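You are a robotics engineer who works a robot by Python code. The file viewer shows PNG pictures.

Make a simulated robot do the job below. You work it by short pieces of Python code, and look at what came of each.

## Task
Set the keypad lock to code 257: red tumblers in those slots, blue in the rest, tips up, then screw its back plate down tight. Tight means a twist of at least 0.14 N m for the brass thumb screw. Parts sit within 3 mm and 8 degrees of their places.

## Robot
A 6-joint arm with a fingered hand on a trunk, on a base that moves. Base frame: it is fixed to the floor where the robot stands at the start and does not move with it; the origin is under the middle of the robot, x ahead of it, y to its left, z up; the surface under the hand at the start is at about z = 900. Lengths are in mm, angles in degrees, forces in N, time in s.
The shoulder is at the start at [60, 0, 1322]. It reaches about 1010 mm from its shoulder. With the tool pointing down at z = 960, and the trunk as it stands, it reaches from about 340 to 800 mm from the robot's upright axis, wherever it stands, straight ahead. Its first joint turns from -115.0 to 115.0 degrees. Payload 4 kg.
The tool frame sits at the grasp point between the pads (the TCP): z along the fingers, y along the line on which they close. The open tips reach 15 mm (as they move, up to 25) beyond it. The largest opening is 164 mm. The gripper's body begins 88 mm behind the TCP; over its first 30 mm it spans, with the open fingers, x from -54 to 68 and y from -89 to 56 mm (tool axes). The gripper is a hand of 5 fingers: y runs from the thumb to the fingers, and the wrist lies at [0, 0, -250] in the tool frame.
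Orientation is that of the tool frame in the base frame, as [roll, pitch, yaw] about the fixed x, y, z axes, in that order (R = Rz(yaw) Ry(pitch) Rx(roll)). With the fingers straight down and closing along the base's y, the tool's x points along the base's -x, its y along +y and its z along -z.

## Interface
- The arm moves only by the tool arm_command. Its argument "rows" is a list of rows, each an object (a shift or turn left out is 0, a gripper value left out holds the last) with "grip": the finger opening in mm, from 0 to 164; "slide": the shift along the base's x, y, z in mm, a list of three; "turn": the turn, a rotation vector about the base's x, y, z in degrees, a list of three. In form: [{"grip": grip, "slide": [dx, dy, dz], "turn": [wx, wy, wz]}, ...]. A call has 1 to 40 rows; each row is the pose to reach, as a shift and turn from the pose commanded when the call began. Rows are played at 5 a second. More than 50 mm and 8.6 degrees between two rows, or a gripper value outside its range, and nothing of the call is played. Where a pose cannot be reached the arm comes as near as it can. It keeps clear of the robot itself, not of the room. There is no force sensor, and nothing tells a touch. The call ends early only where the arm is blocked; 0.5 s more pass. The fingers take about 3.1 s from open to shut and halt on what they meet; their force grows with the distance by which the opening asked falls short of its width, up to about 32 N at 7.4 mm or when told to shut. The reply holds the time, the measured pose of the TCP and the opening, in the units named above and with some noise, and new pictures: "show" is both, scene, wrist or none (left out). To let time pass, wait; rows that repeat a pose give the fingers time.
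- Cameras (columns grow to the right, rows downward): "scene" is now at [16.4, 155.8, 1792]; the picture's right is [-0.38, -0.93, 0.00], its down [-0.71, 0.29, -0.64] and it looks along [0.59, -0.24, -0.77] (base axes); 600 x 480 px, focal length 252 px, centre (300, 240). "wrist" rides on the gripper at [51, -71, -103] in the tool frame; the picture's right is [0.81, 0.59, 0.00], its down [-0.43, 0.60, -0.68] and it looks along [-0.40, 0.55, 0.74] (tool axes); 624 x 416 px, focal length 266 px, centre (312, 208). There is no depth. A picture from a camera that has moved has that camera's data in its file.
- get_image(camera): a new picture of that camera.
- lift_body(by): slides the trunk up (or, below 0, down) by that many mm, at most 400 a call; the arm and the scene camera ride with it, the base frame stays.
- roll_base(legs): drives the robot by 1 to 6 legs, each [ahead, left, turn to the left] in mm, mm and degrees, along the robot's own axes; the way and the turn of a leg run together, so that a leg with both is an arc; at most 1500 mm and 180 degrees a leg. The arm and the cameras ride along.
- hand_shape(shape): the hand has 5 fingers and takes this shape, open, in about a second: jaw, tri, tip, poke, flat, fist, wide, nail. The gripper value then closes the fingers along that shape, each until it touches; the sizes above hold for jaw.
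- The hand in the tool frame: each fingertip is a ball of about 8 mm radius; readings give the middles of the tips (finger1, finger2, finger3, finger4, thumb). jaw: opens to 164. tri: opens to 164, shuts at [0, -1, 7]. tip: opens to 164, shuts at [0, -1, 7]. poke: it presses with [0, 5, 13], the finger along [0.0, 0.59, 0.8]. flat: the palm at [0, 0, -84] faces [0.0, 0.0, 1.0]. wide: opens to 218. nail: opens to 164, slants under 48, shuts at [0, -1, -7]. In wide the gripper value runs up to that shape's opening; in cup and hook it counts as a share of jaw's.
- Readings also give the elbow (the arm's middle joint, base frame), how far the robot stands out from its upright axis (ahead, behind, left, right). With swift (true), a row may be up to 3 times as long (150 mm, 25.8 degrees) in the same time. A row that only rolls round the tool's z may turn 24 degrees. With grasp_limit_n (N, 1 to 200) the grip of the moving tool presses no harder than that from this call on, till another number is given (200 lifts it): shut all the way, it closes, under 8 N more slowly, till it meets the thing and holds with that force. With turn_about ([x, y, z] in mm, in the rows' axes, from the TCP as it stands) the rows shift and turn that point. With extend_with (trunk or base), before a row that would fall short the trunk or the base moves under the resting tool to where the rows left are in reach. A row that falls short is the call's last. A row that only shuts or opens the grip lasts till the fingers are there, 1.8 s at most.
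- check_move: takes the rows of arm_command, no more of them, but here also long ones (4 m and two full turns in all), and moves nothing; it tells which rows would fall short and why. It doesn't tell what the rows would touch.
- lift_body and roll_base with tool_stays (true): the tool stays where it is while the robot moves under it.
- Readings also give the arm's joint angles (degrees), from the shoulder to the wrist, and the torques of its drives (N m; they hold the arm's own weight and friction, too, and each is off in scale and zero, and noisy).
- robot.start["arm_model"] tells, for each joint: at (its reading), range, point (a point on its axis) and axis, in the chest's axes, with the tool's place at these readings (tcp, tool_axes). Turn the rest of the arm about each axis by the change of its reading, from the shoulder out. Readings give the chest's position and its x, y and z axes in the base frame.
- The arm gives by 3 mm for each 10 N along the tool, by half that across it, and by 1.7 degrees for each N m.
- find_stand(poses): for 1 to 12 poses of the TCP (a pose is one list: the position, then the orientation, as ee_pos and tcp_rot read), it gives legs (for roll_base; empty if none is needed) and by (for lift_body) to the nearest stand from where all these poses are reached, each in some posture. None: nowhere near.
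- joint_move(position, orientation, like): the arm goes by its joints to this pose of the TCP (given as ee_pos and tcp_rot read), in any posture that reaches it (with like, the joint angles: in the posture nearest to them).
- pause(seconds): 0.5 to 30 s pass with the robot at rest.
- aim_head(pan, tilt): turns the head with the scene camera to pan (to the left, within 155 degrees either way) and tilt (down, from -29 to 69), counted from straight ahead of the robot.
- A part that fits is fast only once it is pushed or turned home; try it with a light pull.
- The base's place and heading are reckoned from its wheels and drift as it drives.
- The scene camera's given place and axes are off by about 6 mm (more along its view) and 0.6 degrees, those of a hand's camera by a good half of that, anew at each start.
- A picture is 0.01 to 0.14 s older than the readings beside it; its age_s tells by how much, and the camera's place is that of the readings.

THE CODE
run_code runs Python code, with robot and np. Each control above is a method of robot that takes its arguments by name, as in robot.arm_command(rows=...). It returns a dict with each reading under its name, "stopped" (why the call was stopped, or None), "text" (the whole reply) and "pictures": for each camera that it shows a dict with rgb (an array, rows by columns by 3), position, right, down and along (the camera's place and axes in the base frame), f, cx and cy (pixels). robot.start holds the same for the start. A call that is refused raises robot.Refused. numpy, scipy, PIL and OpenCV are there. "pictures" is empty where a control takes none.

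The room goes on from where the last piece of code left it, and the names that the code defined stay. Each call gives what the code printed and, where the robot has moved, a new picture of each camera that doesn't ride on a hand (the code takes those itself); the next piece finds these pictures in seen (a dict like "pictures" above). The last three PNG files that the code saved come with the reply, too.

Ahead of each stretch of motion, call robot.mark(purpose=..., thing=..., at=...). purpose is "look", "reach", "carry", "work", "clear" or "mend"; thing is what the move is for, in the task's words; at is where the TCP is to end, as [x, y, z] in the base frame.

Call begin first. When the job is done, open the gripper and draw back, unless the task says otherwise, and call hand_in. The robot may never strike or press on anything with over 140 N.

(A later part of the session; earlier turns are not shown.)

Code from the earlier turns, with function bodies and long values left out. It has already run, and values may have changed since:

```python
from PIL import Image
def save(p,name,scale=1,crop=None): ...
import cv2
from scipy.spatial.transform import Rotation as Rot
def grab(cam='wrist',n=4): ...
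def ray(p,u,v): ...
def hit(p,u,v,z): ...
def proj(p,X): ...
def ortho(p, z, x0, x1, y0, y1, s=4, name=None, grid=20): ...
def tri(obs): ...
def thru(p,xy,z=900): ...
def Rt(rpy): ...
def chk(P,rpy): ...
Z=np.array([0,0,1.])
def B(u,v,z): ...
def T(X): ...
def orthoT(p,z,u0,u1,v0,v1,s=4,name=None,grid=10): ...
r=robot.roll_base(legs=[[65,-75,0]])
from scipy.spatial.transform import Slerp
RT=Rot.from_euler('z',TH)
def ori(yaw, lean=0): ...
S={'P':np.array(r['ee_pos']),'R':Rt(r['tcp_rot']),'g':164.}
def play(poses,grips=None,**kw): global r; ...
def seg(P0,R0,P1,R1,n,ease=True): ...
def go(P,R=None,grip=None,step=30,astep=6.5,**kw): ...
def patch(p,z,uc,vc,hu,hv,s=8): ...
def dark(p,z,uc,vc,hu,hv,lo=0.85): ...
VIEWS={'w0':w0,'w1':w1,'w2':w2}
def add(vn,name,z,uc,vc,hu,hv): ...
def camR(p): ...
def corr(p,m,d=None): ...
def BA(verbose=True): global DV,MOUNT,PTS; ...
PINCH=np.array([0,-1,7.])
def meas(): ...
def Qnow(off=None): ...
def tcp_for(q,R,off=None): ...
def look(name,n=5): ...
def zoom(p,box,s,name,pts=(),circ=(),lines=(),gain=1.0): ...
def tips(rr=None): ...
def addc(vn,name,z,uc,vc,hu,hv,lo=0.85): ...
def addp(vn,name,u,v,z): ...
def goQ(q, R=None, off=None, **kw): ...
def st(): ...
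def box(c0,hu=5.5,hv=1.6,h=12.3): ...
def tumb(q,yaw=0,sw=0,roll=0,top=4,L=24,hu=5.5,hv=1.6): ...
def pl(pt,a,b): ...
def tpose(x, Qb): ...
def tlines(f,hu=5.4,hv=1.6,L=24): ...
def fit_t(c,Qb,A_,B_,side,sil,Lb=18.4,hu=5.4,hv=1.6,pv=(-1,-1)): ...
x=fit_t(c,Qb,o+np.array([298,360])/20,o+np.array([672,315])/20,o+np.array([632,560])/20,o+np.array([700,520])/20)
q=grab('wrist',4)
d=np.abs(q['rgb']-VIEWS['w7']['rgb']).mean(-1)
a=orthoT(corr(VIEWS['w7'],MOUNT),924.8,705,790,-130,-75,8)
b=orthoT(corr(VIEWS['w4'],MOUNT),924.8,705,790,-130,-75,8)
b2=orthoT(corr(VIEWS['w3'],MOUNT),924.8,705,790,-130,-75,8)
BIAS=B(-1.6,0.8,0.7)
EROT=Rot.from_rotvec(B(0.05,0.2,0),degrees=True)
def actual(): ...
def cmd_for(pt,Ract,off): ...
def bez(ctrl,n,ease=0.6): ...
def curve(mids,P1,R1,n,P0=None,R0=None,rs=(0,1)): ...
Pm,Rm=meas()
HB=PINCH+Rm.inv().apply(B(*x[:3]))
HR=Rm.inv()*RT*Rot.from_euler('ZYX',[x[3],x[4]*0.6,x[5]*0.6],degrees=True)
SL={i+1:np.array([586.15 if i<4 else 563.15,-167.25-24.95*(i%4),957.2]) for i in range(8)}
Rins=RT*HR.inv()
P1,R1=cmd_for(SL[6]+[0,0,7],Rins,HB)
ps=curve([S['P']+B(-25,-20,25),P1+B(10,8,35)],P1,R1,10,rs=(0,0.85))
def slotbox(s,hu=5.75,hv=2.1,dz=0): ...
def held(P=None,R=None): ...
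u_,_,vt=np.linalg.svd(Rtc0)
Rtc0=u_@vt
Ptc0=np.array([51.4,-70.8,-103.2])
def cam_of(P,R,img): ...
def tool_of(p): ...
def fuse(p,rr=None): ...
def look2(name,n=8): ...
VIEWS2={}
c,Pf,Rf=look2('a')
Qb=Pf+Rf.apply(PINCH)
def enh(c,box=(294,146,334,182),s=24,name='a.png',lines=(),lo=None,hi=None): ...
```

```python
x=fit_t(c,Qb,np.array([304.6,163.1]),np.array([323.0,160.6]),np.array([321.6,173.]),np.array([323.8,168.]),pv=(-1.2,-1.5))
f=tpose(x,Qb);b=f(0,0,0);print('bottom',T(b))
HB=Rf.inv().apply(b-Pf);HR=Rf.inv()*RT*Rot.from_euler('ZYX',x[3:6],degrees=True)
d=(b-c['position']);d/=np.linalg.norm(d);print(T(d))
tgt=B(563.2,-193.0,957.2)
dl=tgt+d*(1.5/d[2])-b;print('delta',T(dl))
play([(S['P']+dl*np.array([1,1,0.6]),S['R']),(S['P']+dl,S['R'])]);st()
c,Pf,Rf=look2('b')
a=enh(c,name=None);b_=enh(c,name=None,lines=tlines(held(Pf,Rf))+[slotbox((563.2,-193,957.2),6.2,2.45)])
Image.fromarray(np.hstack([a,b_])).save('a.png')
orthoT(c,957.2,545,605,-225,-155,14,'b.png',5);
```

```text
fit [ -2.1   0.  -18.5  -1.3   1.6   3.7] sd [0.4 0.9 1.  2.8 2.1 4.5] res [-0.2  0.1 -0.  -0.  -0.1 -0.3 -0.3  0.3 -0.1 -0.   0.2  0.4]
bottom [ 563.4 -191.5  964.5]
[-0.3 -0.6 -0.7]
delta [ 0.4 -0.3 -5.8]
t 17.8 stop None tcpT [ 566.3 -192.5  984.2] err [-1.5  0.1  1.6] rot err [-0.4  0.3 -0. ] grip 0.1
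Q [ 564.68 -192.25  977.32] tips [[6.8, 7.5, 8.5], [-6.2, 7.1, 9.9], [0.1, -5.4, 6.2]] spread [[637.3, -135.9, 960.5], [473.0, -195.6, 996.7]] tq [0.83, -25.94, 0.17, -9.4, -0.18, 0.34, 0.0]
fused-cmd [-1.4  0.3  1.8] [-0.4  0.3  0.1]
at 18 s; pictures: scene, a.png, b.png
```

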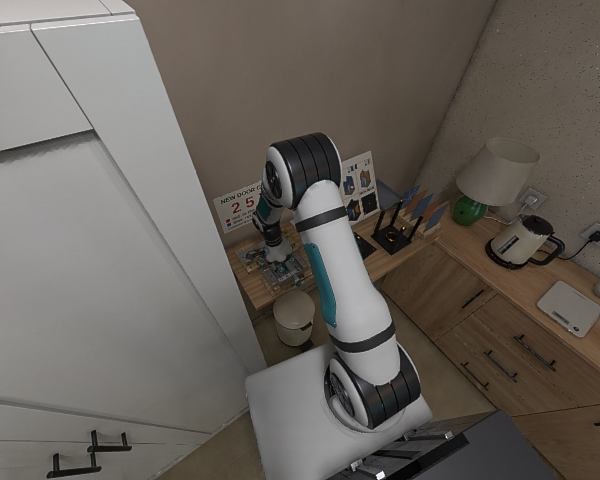

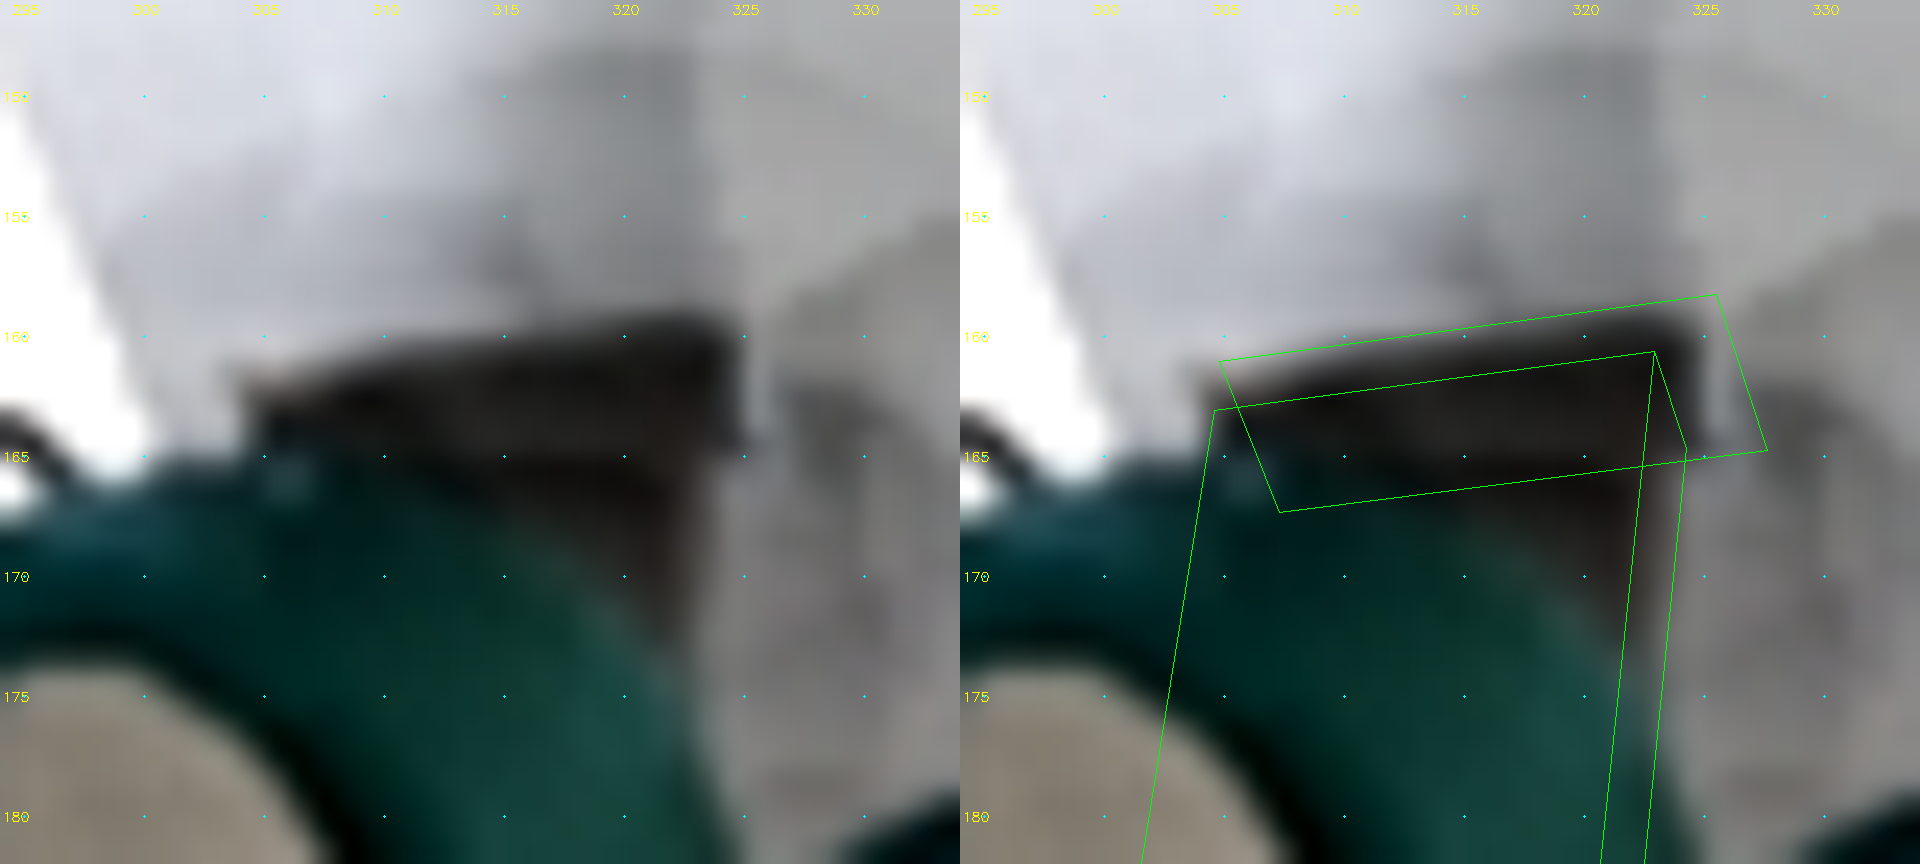

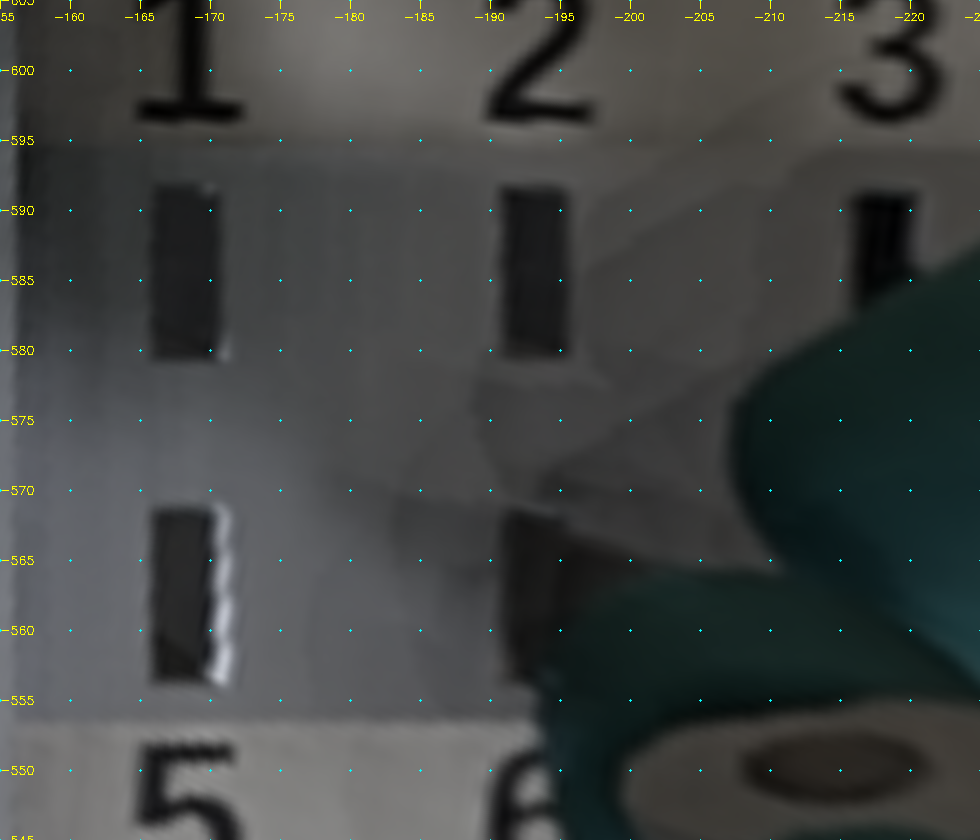

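```python
dl=d*(-2.2/d[2])+Z*-0.8
play([(S['P']+dl,S['R'])]);st()
c,Pf,Rf=look2('c')
a=enh(c,name=None,lo=10,hi=70);b_=enh(c,name=None,lines=tlines(held(Pf,Rf))+[slotbox((562.7,-193.2,957.2),6.2,2.45)])
Image.fromarray(np.hstack([a,b_])).save('a.png')
orthoT(c,957.2,545,605,-225,-155,14,'b.png',5);
```

```text
t 18.2 stop None tcpT [ 567.  -193.5  980.9] err [0.  0.8 1.3] rot err [-0.4  0.4 -0. ] grip 0.1
Q [ 565.36 -193.33  974.02] tips [[6.8, 7.5, 8.5], [-6.2, 7.1, 9.9], [0.1, -5.4, 6.2]] spread [[638.0, -137.0, 957.0], [473.7, -196.7, 993.6]] tq [0.88, -26.87, 0.0, -8.82, -0.11, 0.3, 0.02]
fused-cmd [-0.2  0.5  1.5] [-0.4  0.3  0. ]
at 18 s; pictures: scene, a.png, b.png
```

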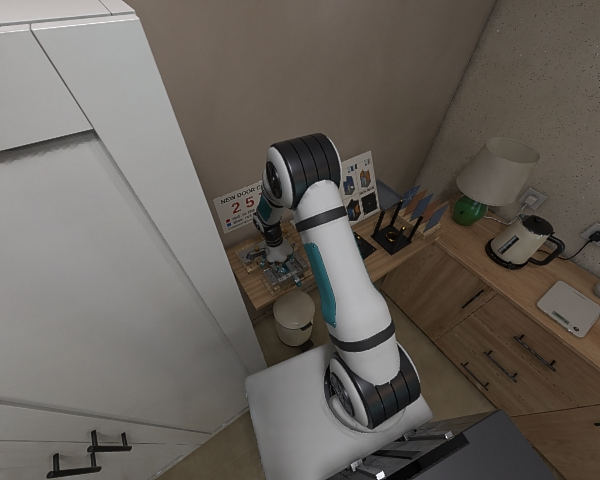

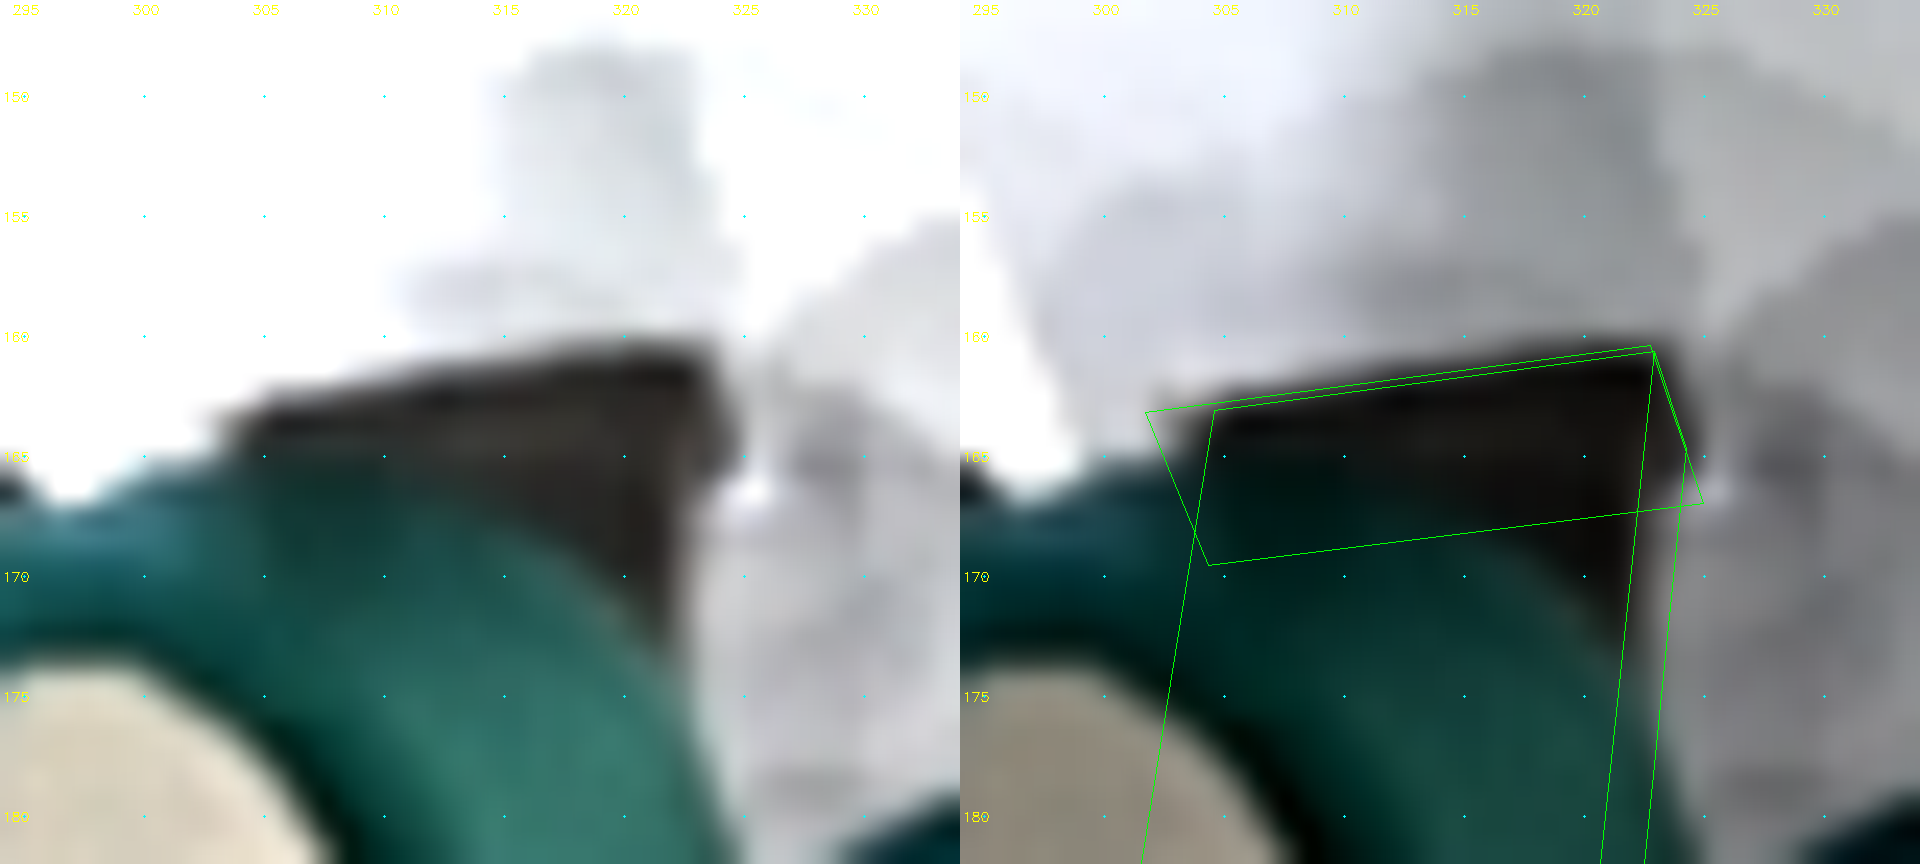

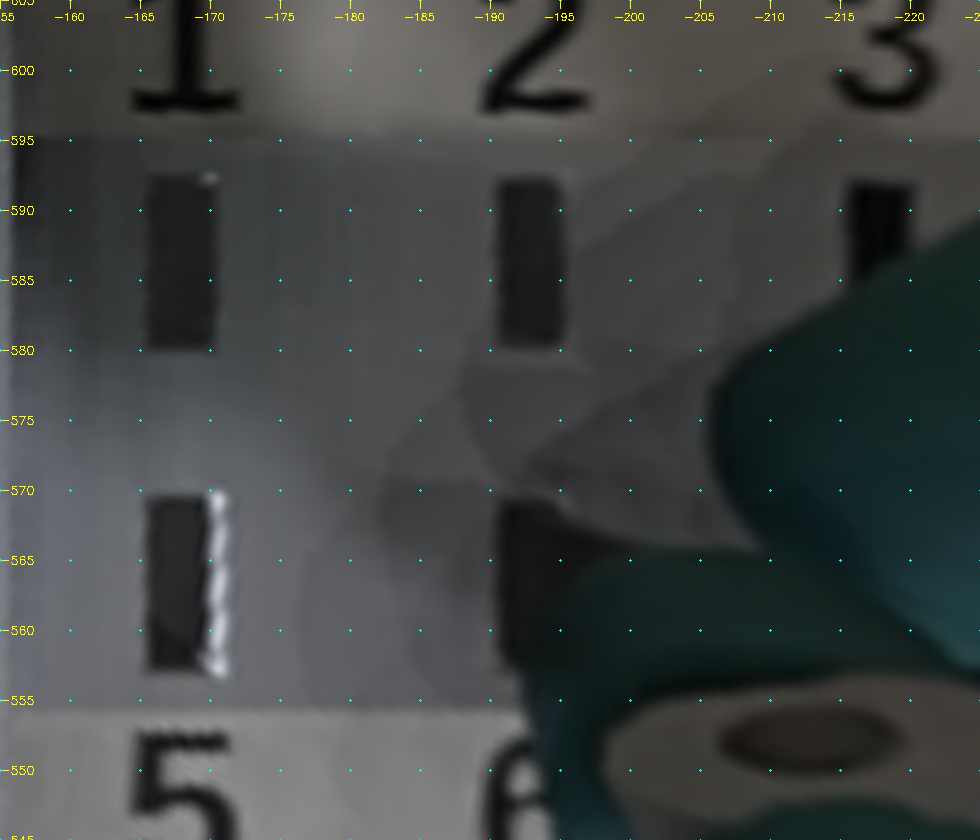

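```python
prev=c['rgb']
play([(S['P']+Z*-2.5,S['R']),(S['P']+Z*-5,S['R'])]);st()
c,Pf,Rf=look2('d')
q=dict(c);q['rgb']=prev
Image.fromarray(np.hstack([enh(q,(275,135,365,225),10,None,lo=0,hi=110),enh(c,(275,135,365,225),10,None,lo=0,hi=110)])).save('a.png')
```

```text
t 19.1 stop None tcpT [ 565.8 -194.7  975.9] err [-1.2 -0.4  1.3] rot err [-0.4  0.3 -0. ] grip 0.1
Q [ 564.19 -194.5   969.02] tips [[6.8, 7.5, 8.5], [-6.2, 7.1, 9.9], [0.1, -5.4, 6.2]] spread [[636.9, -138.1, 952.2], [472.5, -197.9, 988.4]] tq [1.02, -24.59, -0.07, -8.98, -0.2, 0.23, 0.03]
fused-cmd [-1.5  0.4  1.7] [-0.4  0.2  0. ]
at 19 s; pictures: scene, a.png
```

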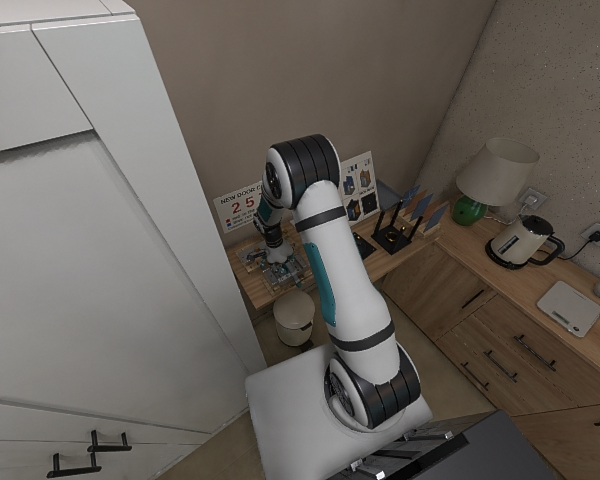

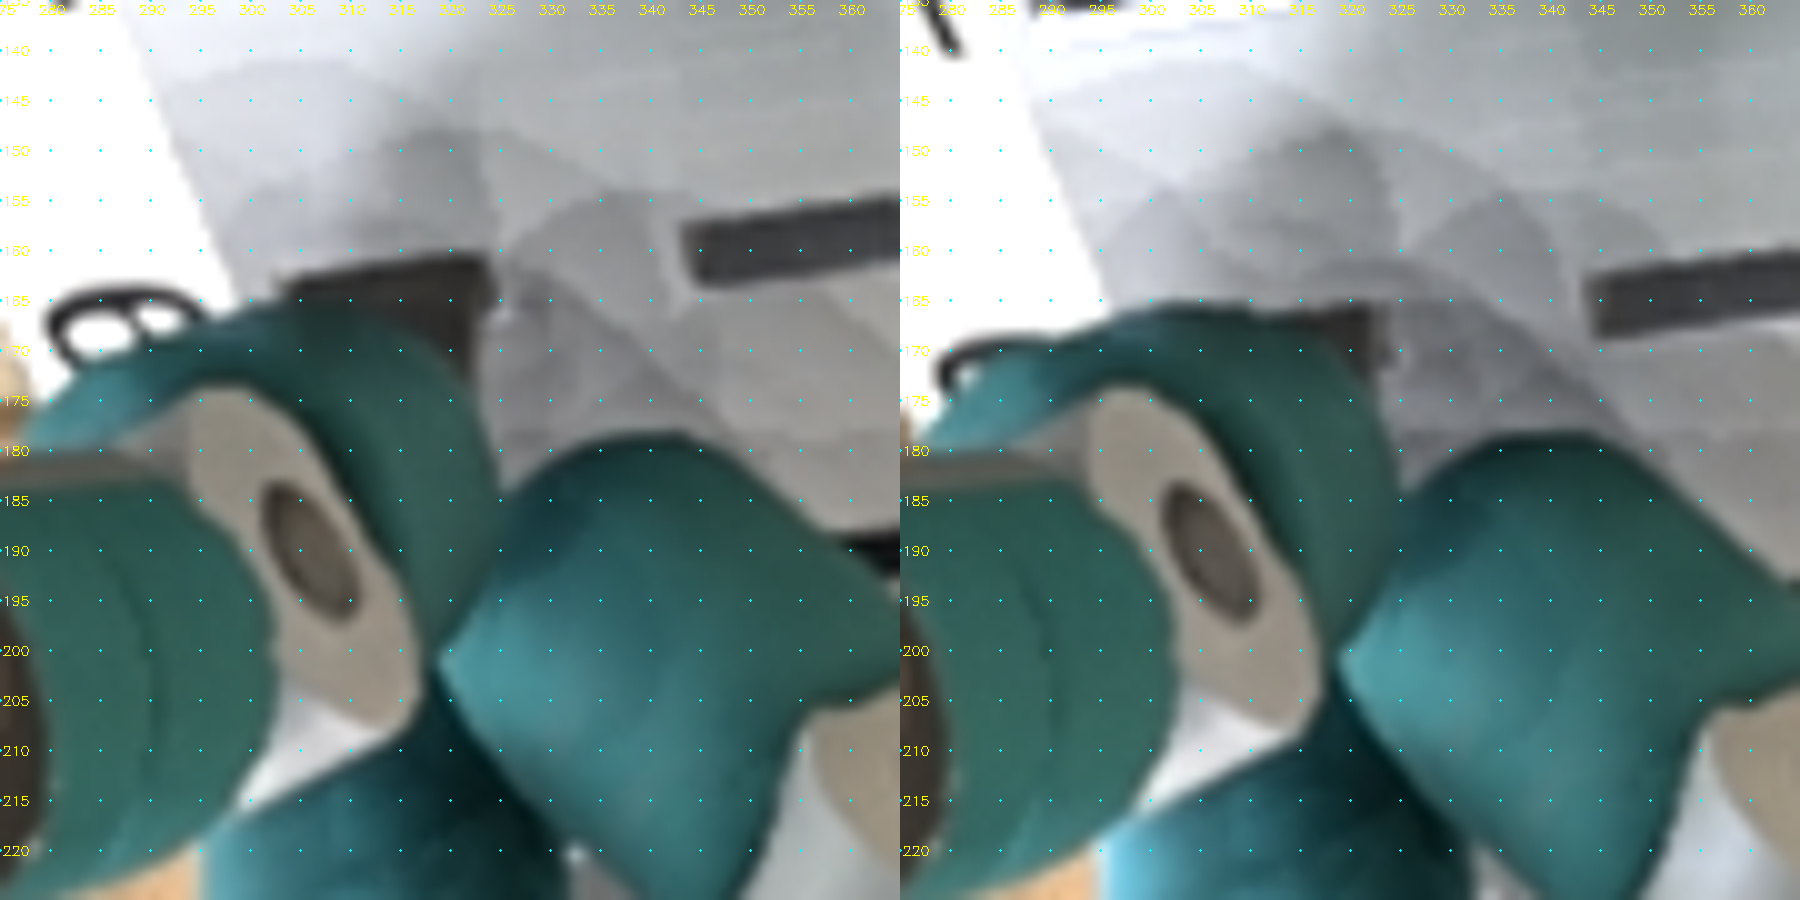

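```python
prev=c['rgb']
play([(S['P']+Z*-2.5,S['R']),(S['P']+Z*-4.5,S['R'])]);st()
c,Pf,Rf=look2('e')
q=dict(c);q['rgb']=prev
Image.fromarray(np.hstack([enh(q,(275,135,365,225),10,None,lo=0,hi=110),enh(c,(275,135,365,225),10,None,lo=0,hi=110)])).save('a.png')
```

```text
t 20.0 stop None tcpT [ 566.6 -193.1  974. ] err [-0.4  1.2  3.9] rot err [-0.5  0.1  0. ] grip 0.1
Q [ 564.96 -192.93  967.12] tips [[7.1, 7.0, 7.1], [-4.9, 6.9, 10.3], [-0.8, -4.7, 5.2]] spread [[637.6, -136.5, 950.4], [473.2, -196.3, 986.3]] tq [1.35, -22.65, 0.13, -7.29, -0.3, -0.09, 0.05]
fused-cmd [-0.9  0.8  4.1] [-0.4  0.2  0.1]
at 20 s; pictures: scene, a.png
```

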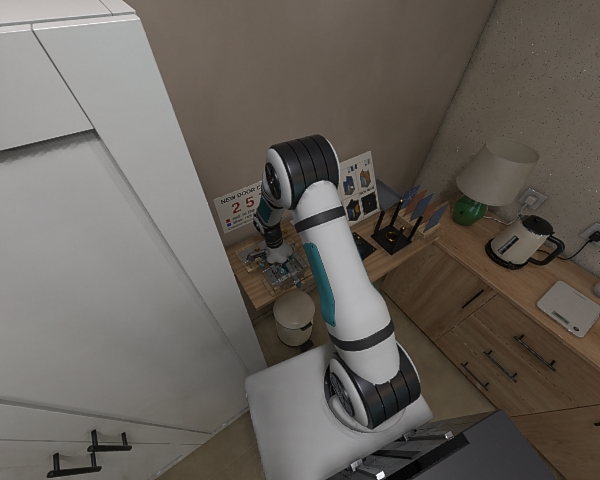

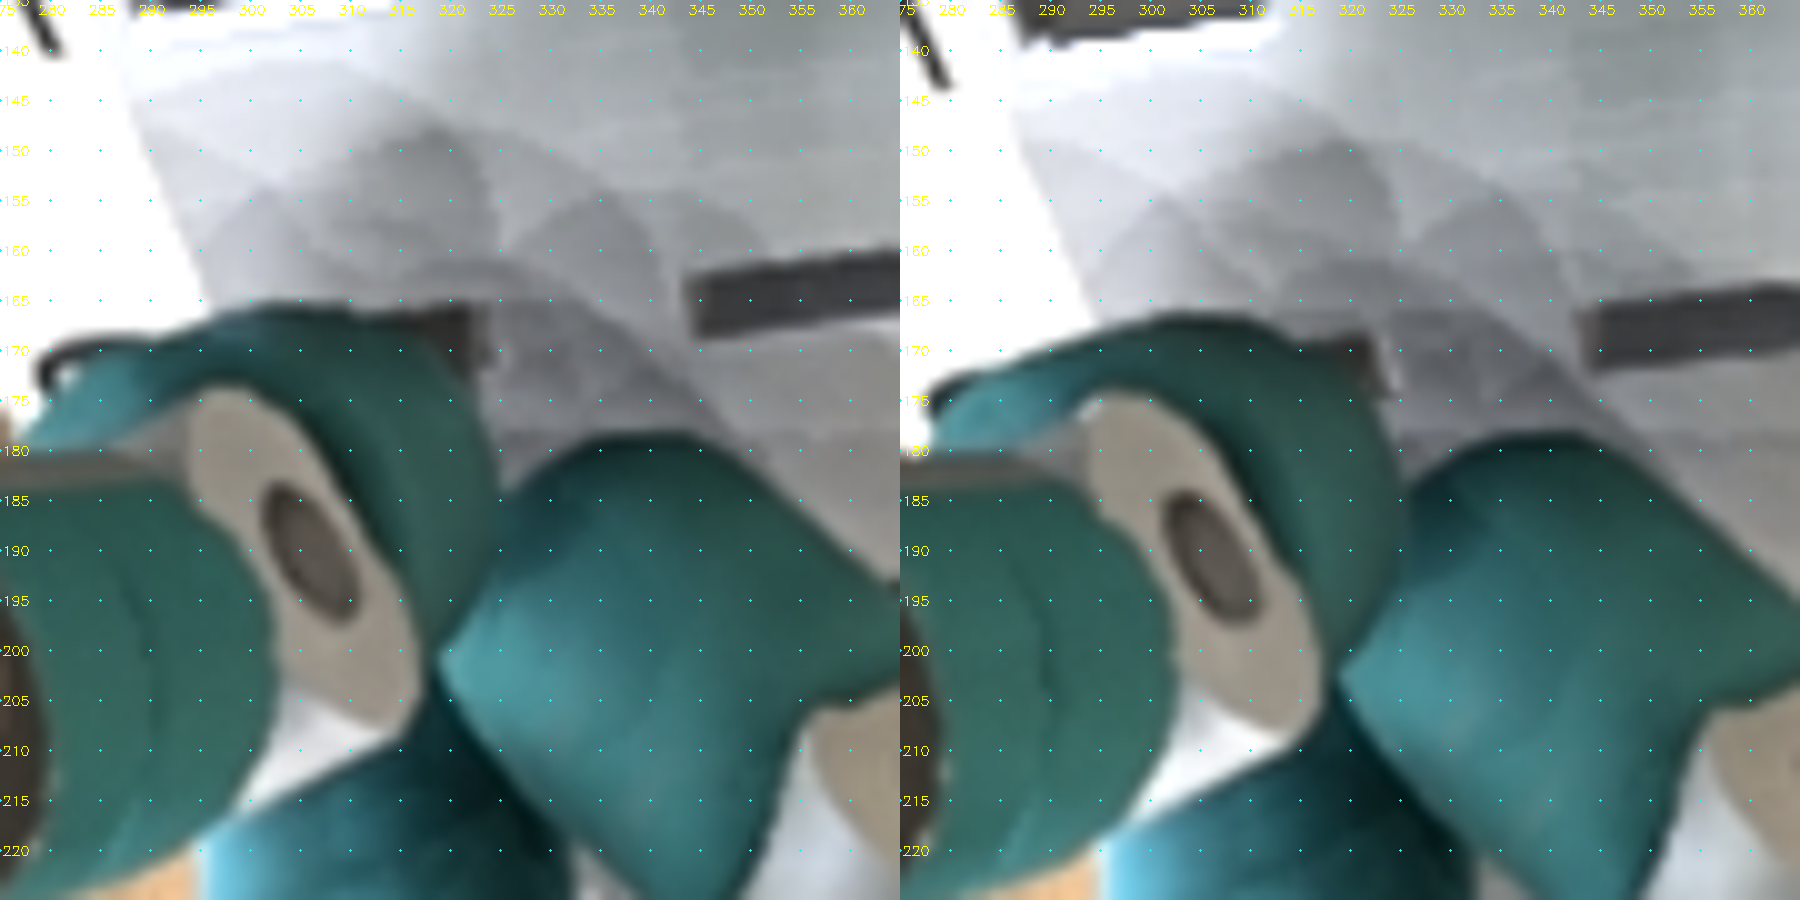

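```python
robot.mark(purpose='clear',thing='blue tumbler',at=list(S['P']+Z*30))
P=S['P'].copy();R=S['R']
play([(P+Z*1.5,R),(P+Z*1.5,R),(P+Z*8,R),(P+Z*20,R),(P+Z*32,R)],[12,12,12,13,14]);st();print(r['fingertips'])
c,Pf,Rf=look2('f')
zoom(c,(265,105,375,215),11,'a.png',gain=1.4,lines=box((562.9,-193,969.5),h=12.3));save(c,'b.png',2)
```

```text
t 21.5 stop None tcpT [ 565.8 -195.  1002.6] err [-1.1 -0.7  0.5] rot err [-0.2  0.1 -0. ] grip 13.9
Q [ 564.25 -194.79  995.72] tips [[9.6, 12.1, 6.1], [-8.5, 12.5, 7.7], [0.1, -15.2, 6.8]] spread [[655.8, -124.0, 987.6], [455.6, -197.6, 1028.6]] tq [0.76, -25.19, 0.01, -9.91, -0.03, 0.5, 0.04]
[[109.6, -35.9, -8.6], [9.6, 12.1, 6.1], [-8.5, 12.5, 7.7], [-107.6, -34.9, -5.5], [0.1, -15.2, 6.8]]
fused-cmd [-0.5 -0.5  1.2] [-0.3  0.2  0. ]
at 21 s; pictures: scene, a.png, b.png
```

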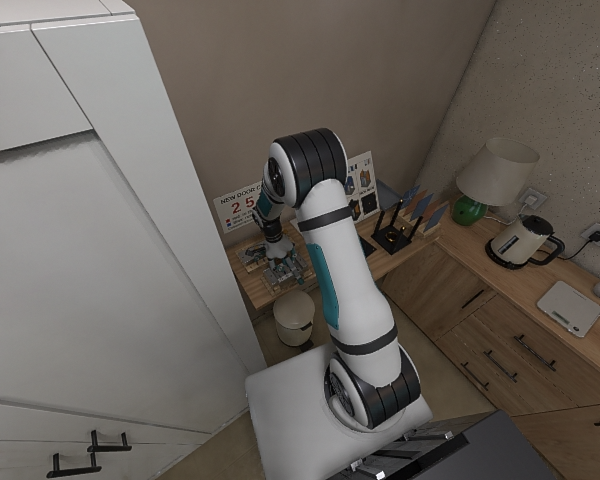

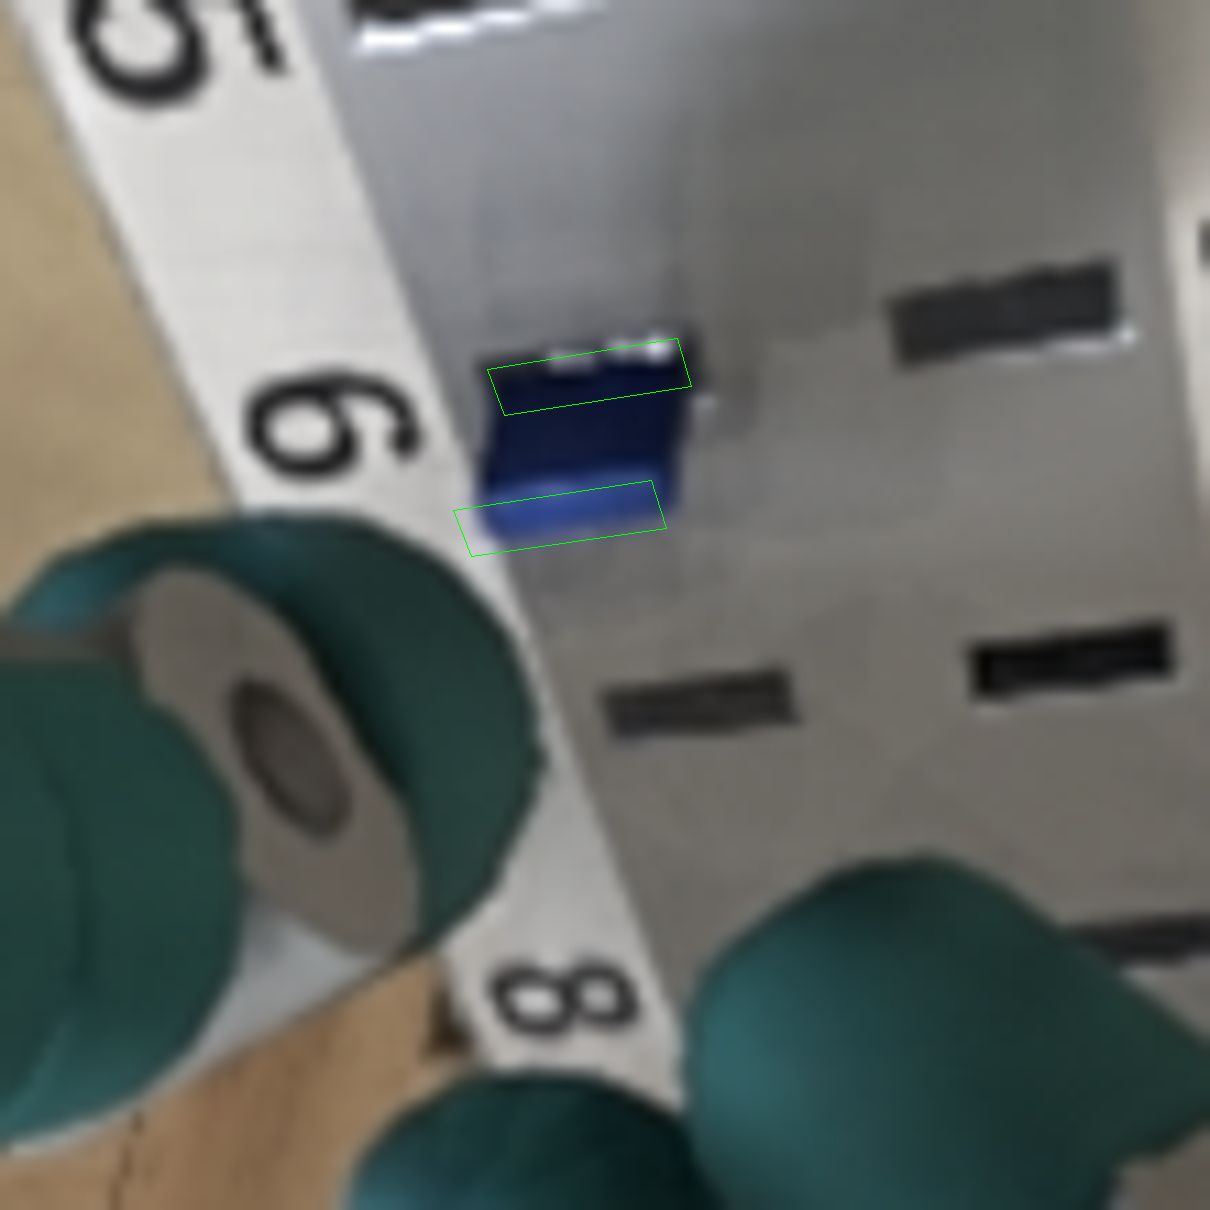

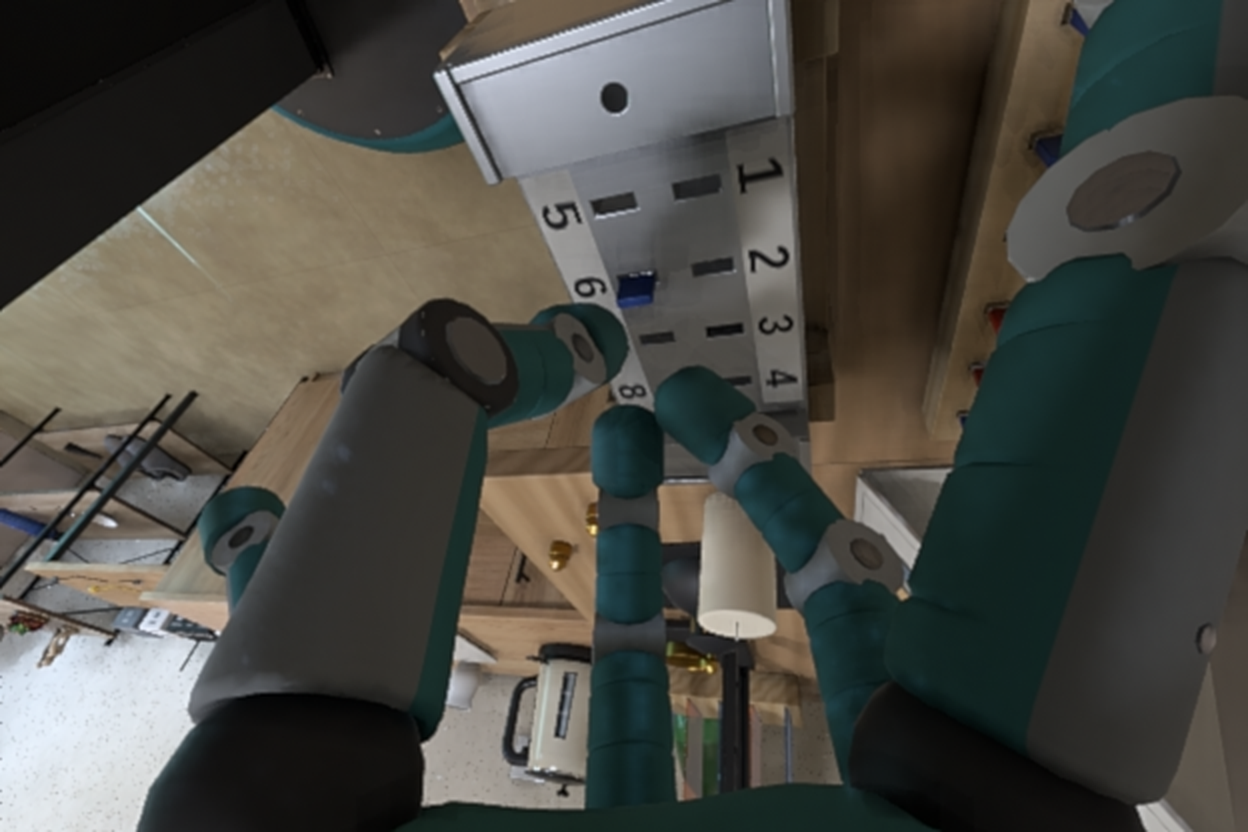

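```python
print(HB)
BIAS=B(-1.1,0.6,0.9)
TK={i+1:np.array([680.4-0.06*i,-100.6-29.95*i,939.7]) for i in range(8)}
PIN2=np.array([3,-0.7,7.])
def to_pick(i,yaw,lean,zq=933.0,n=11,name='tumbler',zmid=1005):
    Ra=ori(yaw,lean)
    P1,R1=cmd_for([TK[i][0],TK[i][1],zq],Ra,PIN2)
    Pa=P1+Z*24
    m1=S['P'].copy();m1[2]=max(m1[2],zmid+7); m1[:2]+=(Pa-S['P'])[:2]*0.35
    m2=Pa.copy();m2[2]=zmid+7
    ps=curve([m1,m2],Pa,R1,n,rs=(0,0.85))
    ps+= [(P1+Z*h,R1) for h in (13,5,0)]
    return ps
FT=np.array([[112.4,-36.4,-10.5],[9,12,7],[-9,12,7],[-107.5,-35,-6],[0,-15,7]])
def trace(ps,ft=FT,idx=(0,3)):
    for P,R in ps: print(T(P+BIAS+R.apply(PIN2)),[T(P+BIAS+R.apply(ft[k])).round(0).tolist() for k in idx])
ps=to_pick(2,-19,0);trace(ps)
robot.mark(purpose='reach',thing='red tumbler',at=list(ps[-1][0]))
play(ps,[14]*len(ps));st()
c,Pf,Rf=look2('g');print('pinch',T(Pf+Rf.apply(PIN2)))
zoom(c,(265,135,375,245),10,'a.png',gain=1.6,lines=box(TK[2])+box(TK[3]),circ=[(Pf+Rf.apply(np.array(r['fingertips'][k])),8) for k in (1,2,4)]);save(c,'b.png',2)
```

```text
[ 1.8 -2.4 25.5]
[ 573.4 -189.3  996.9] [[668.0, -121.0, 992.0], [462.0, -188.0, 1029.0]]
[ 583.5 -183.8  998.7] [[682.0, -121.0, 996.0], [471.0, -176.0, 1029.0]]
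[ 597.  -176.3 1000.3] [[700.0, -122.0, 1000.0], [485.0, -161.0, 1028.0]]
[ 613.1 -167.4 1000.8] [[720.0, -122.0, 1004.0], [502.0, -142.0, 1026.0]]
[ 630.2 -157.9  999.7] [[741.0, -122.0, 1006.0], [521.0, -123.0, 1022.0]]
[ 646.7 -148.9  996.3] [[760.0, -124.0, 1006.0], [541.0, -104.0, 1015.0]]
[ 660.7 -141.2  990.5] [[775.0, -127.0, 1003.0], [559.0, -86.0, 1007.0]]
[ 671.  -135.7  982.4] [[786.0, -131.0, 998.0], [574.0, -72.0, 996.0]]
[ 677.2 -132.4  973.1] [[792.0, -134.0, 991.0], [584.0, -64.0, 986.0]]
[ 679.8 -130.9  964. ] [[795.0, -133.0, 982.0], [586.0, -62.0, 977.0]]
[ 680.4 -130.6  957. ] [[795.0, -132.0, 975.0], [587.0, -62.0, 970.0]]
[ 680.4 -130.6  946. ] [[795.0, -132.0, 964.0], [587.0, -62.0, 959.0]]
[ 680.4 -130.6  938. ] [[795.0, -132.0, 956.0], [587.0, -62.0, 951.0]]
[ 680.4 -130.6  933. ] [[795.0, -132.0, 951.0], [587.0, -62.0, 946.0]]
t 24.7 stop None tcpT [ 676.6 -130.8  941.1] err [-1.8  0.   2. ] rot err [-0.1  0.5 -0.1] grip 14.5
Q [ 676.86 -129.9   934.1 ] tips [[9.6, 12.1, 6.1], [-9.5, 12.8, 5.9], [-0.1, -14.4, 6.7]] spread [[795.5, -132.6, 951.5], [586.3, -62.6, 946.9]] tq [0.83, -30.2, 0.26, -10.7, 0.1, 0.09, 0.02]
fused-cmd [-1.3  0.2  1.4] [-0.1  0.4 -0.1]
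pinch [ 680.1 -131.   933.5]
at 25 s; pictures: scene, a.png, b.png
```

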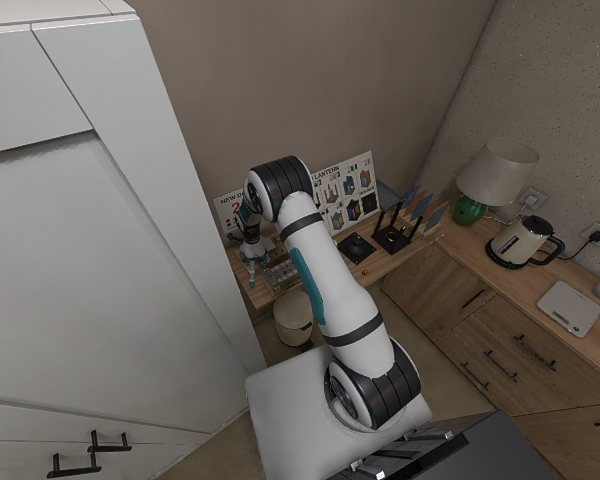

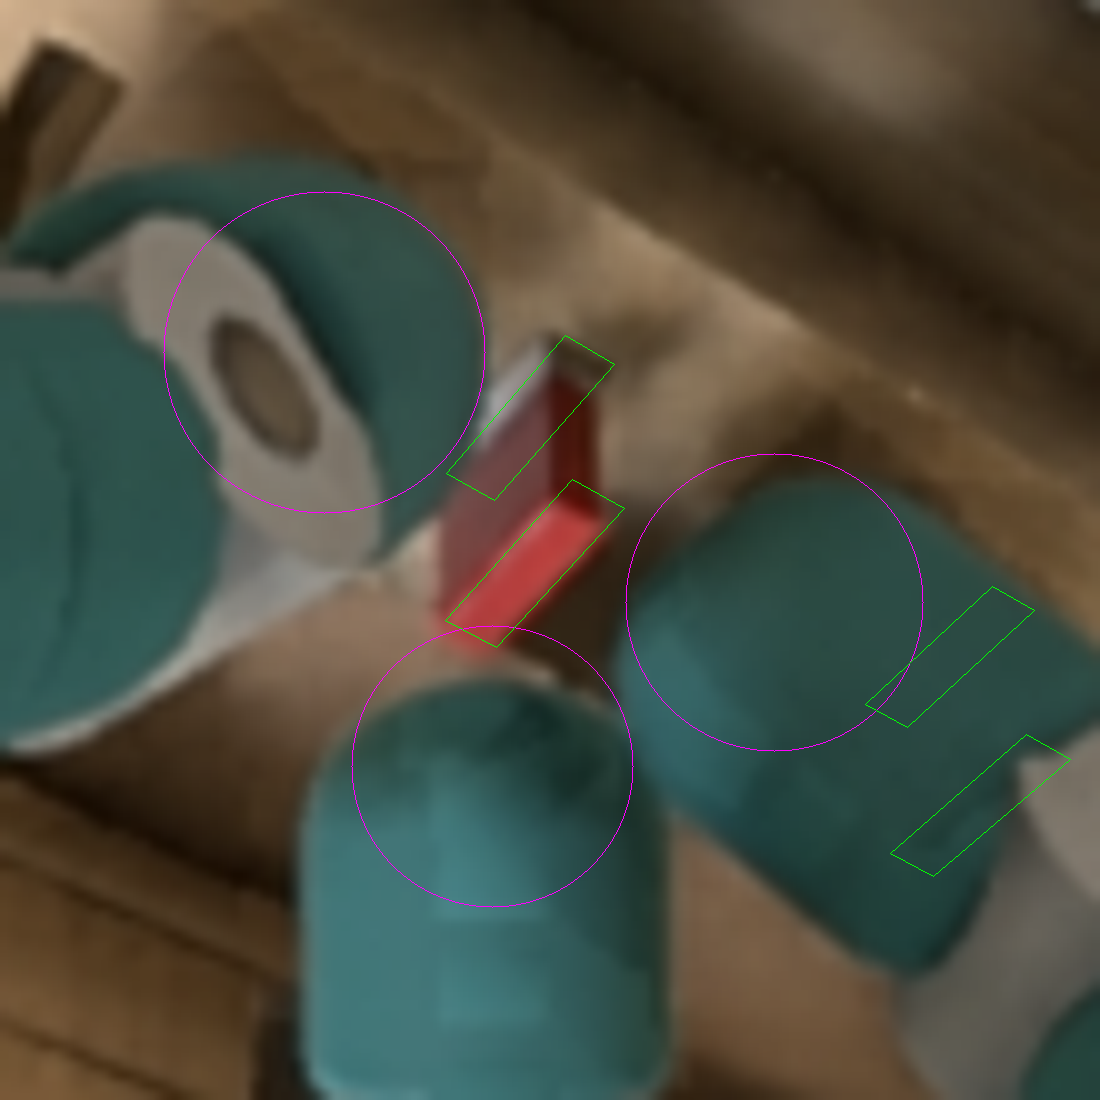

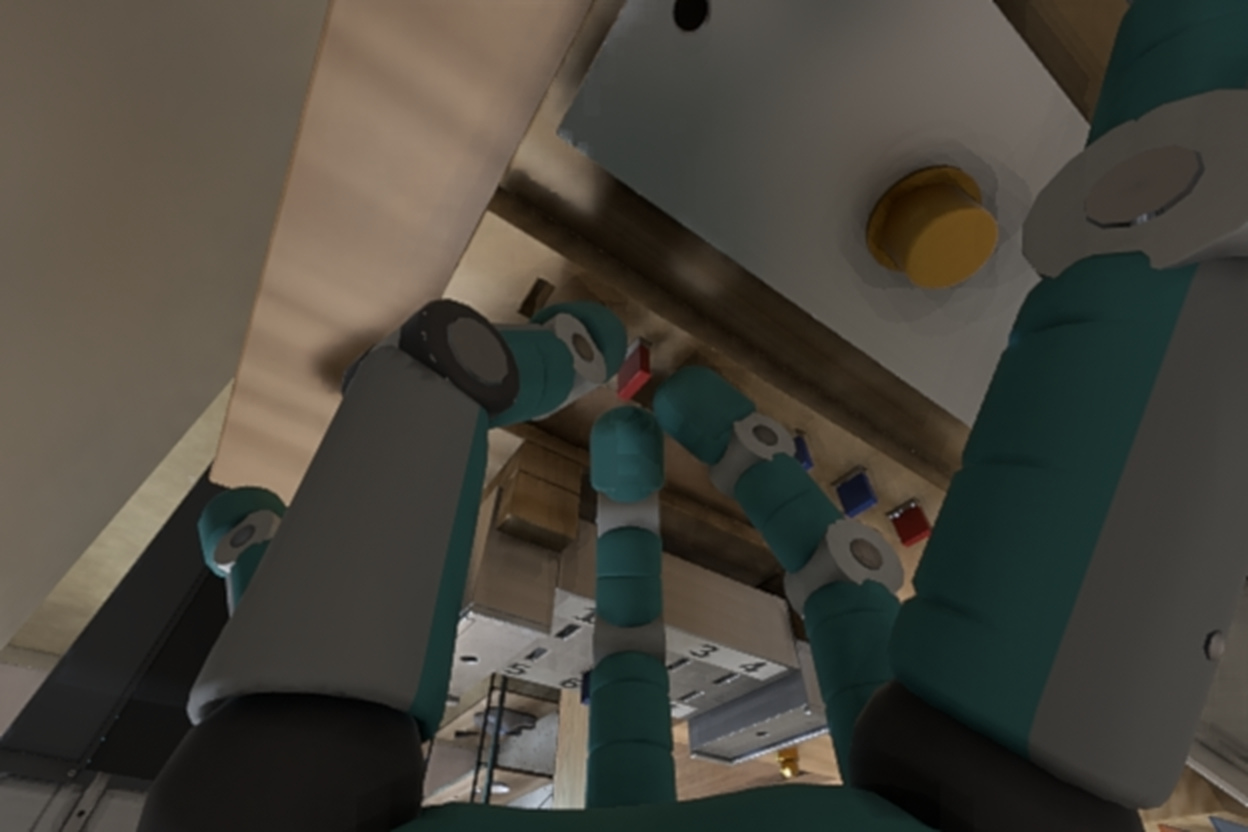

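```python
P=S['P']+B(-0.6,0.2,-0.8)
play([(P,S['R']),(P,S['R'])],[14,1],grasp_limit_n=10);st();print(r['fingertips'])
c,Pf,Rf=look2('h');print('pinch',T(Pf+Rf.apply(PIN2)))
save(c,'b.png',2)
```

```text
t 26.0 stop None tcpT [ 677.  -130.8  938.7] err [-0.8 -0.2  0.4] rot err [-0.1  0.5 -0.1] grip 0.0
Q [ 677.27 -129.89  931.7 ] tips [[5.7, 6.8, 7.6], [-6.3, 6.8, 6.9], [0.0, -6.5, 5.3]] spread [[792.8, -133.5, 947.0], [586.0, -62.7, 944.5]] tq [0.45, -29.91, 0.18, -10.95, 0.23, -0.04, 0.03]
[[110.3, -35.3, -8.8], [5.7, 6.8, 7.6], [-6.3, 6.8, 6.9], [-108.3, -34.6, -5.5], [0.0, -6.5, 5.3]]
fused-cmd [-1.1 -0.2  0.5] [-0.1  0.4 -0.1]
pinch [ 679.7 -131.1  931.8]
at 26 s; pictures: scene, b.png
```

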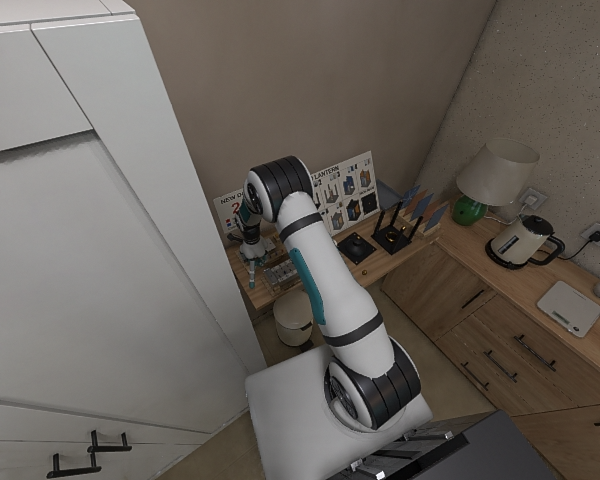

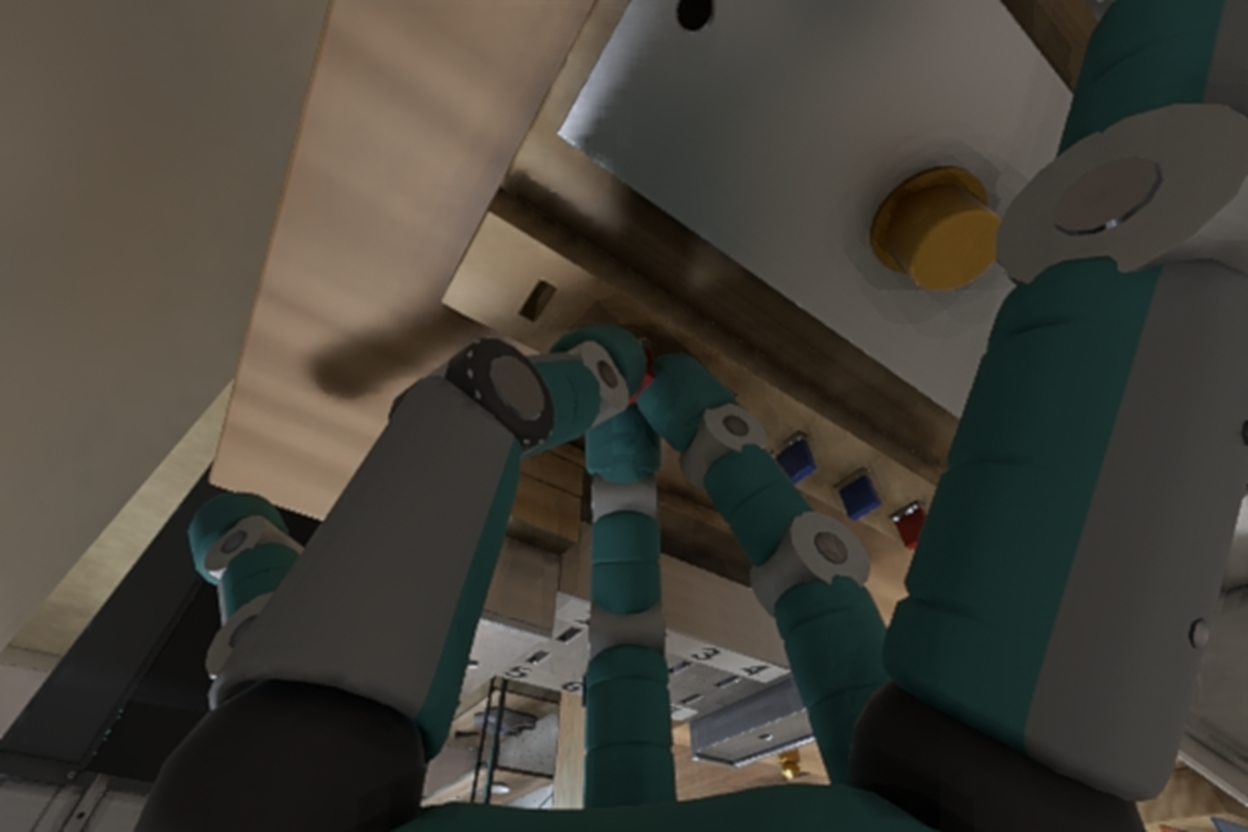

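```python
robot.mark(purpose='carry',thing='red tumbler',at=list(B(560,-167,975)))
P=S['P'].copy()
play([(P+Z*h,S['R']) for h in (5,14,28,45)]);st();print(r['fingertips'])
c,Pf,Rf=look2('i');Qb=Pf+Rf.apply(PIN2)
save(c,'b.png',2)
enh(c,(295,145,345,205),18,'a.png',lines=tumb(Qb,L=22.5));
```

```text
t 27.3 stop None tcpT [ 675.3 -130.   982.9] err [-2.5  0.6 -0.4] rot err [-0.   0.3 -0.1] grip 0.4
Q [ 675.61 -129.11  975.9 ] tips [[7.1, 8.2, 7.1], [-5.7, 6.4, 6.1], [0.1, -4.5, 6.4]] spread [[772.0, -131.9, 978.8], [596.4, -69.6, 979.7]] tq [0.37, -28.58, 0.03, -11.32, -0.04, 0.19, 0.1]
[[92.0, -29.9, 3.9], [7.1, 8.2, 7.1], [-5.7, 6.4, 6.1], [-94.3, -31.3, 3.3], [0.1, -4.5, 6.4]]
fused-cmd [-2.   1.  -0.2] [-0.1  0.4 -0.1]
at 27 s; pictures: scene, b.png, a.png
```

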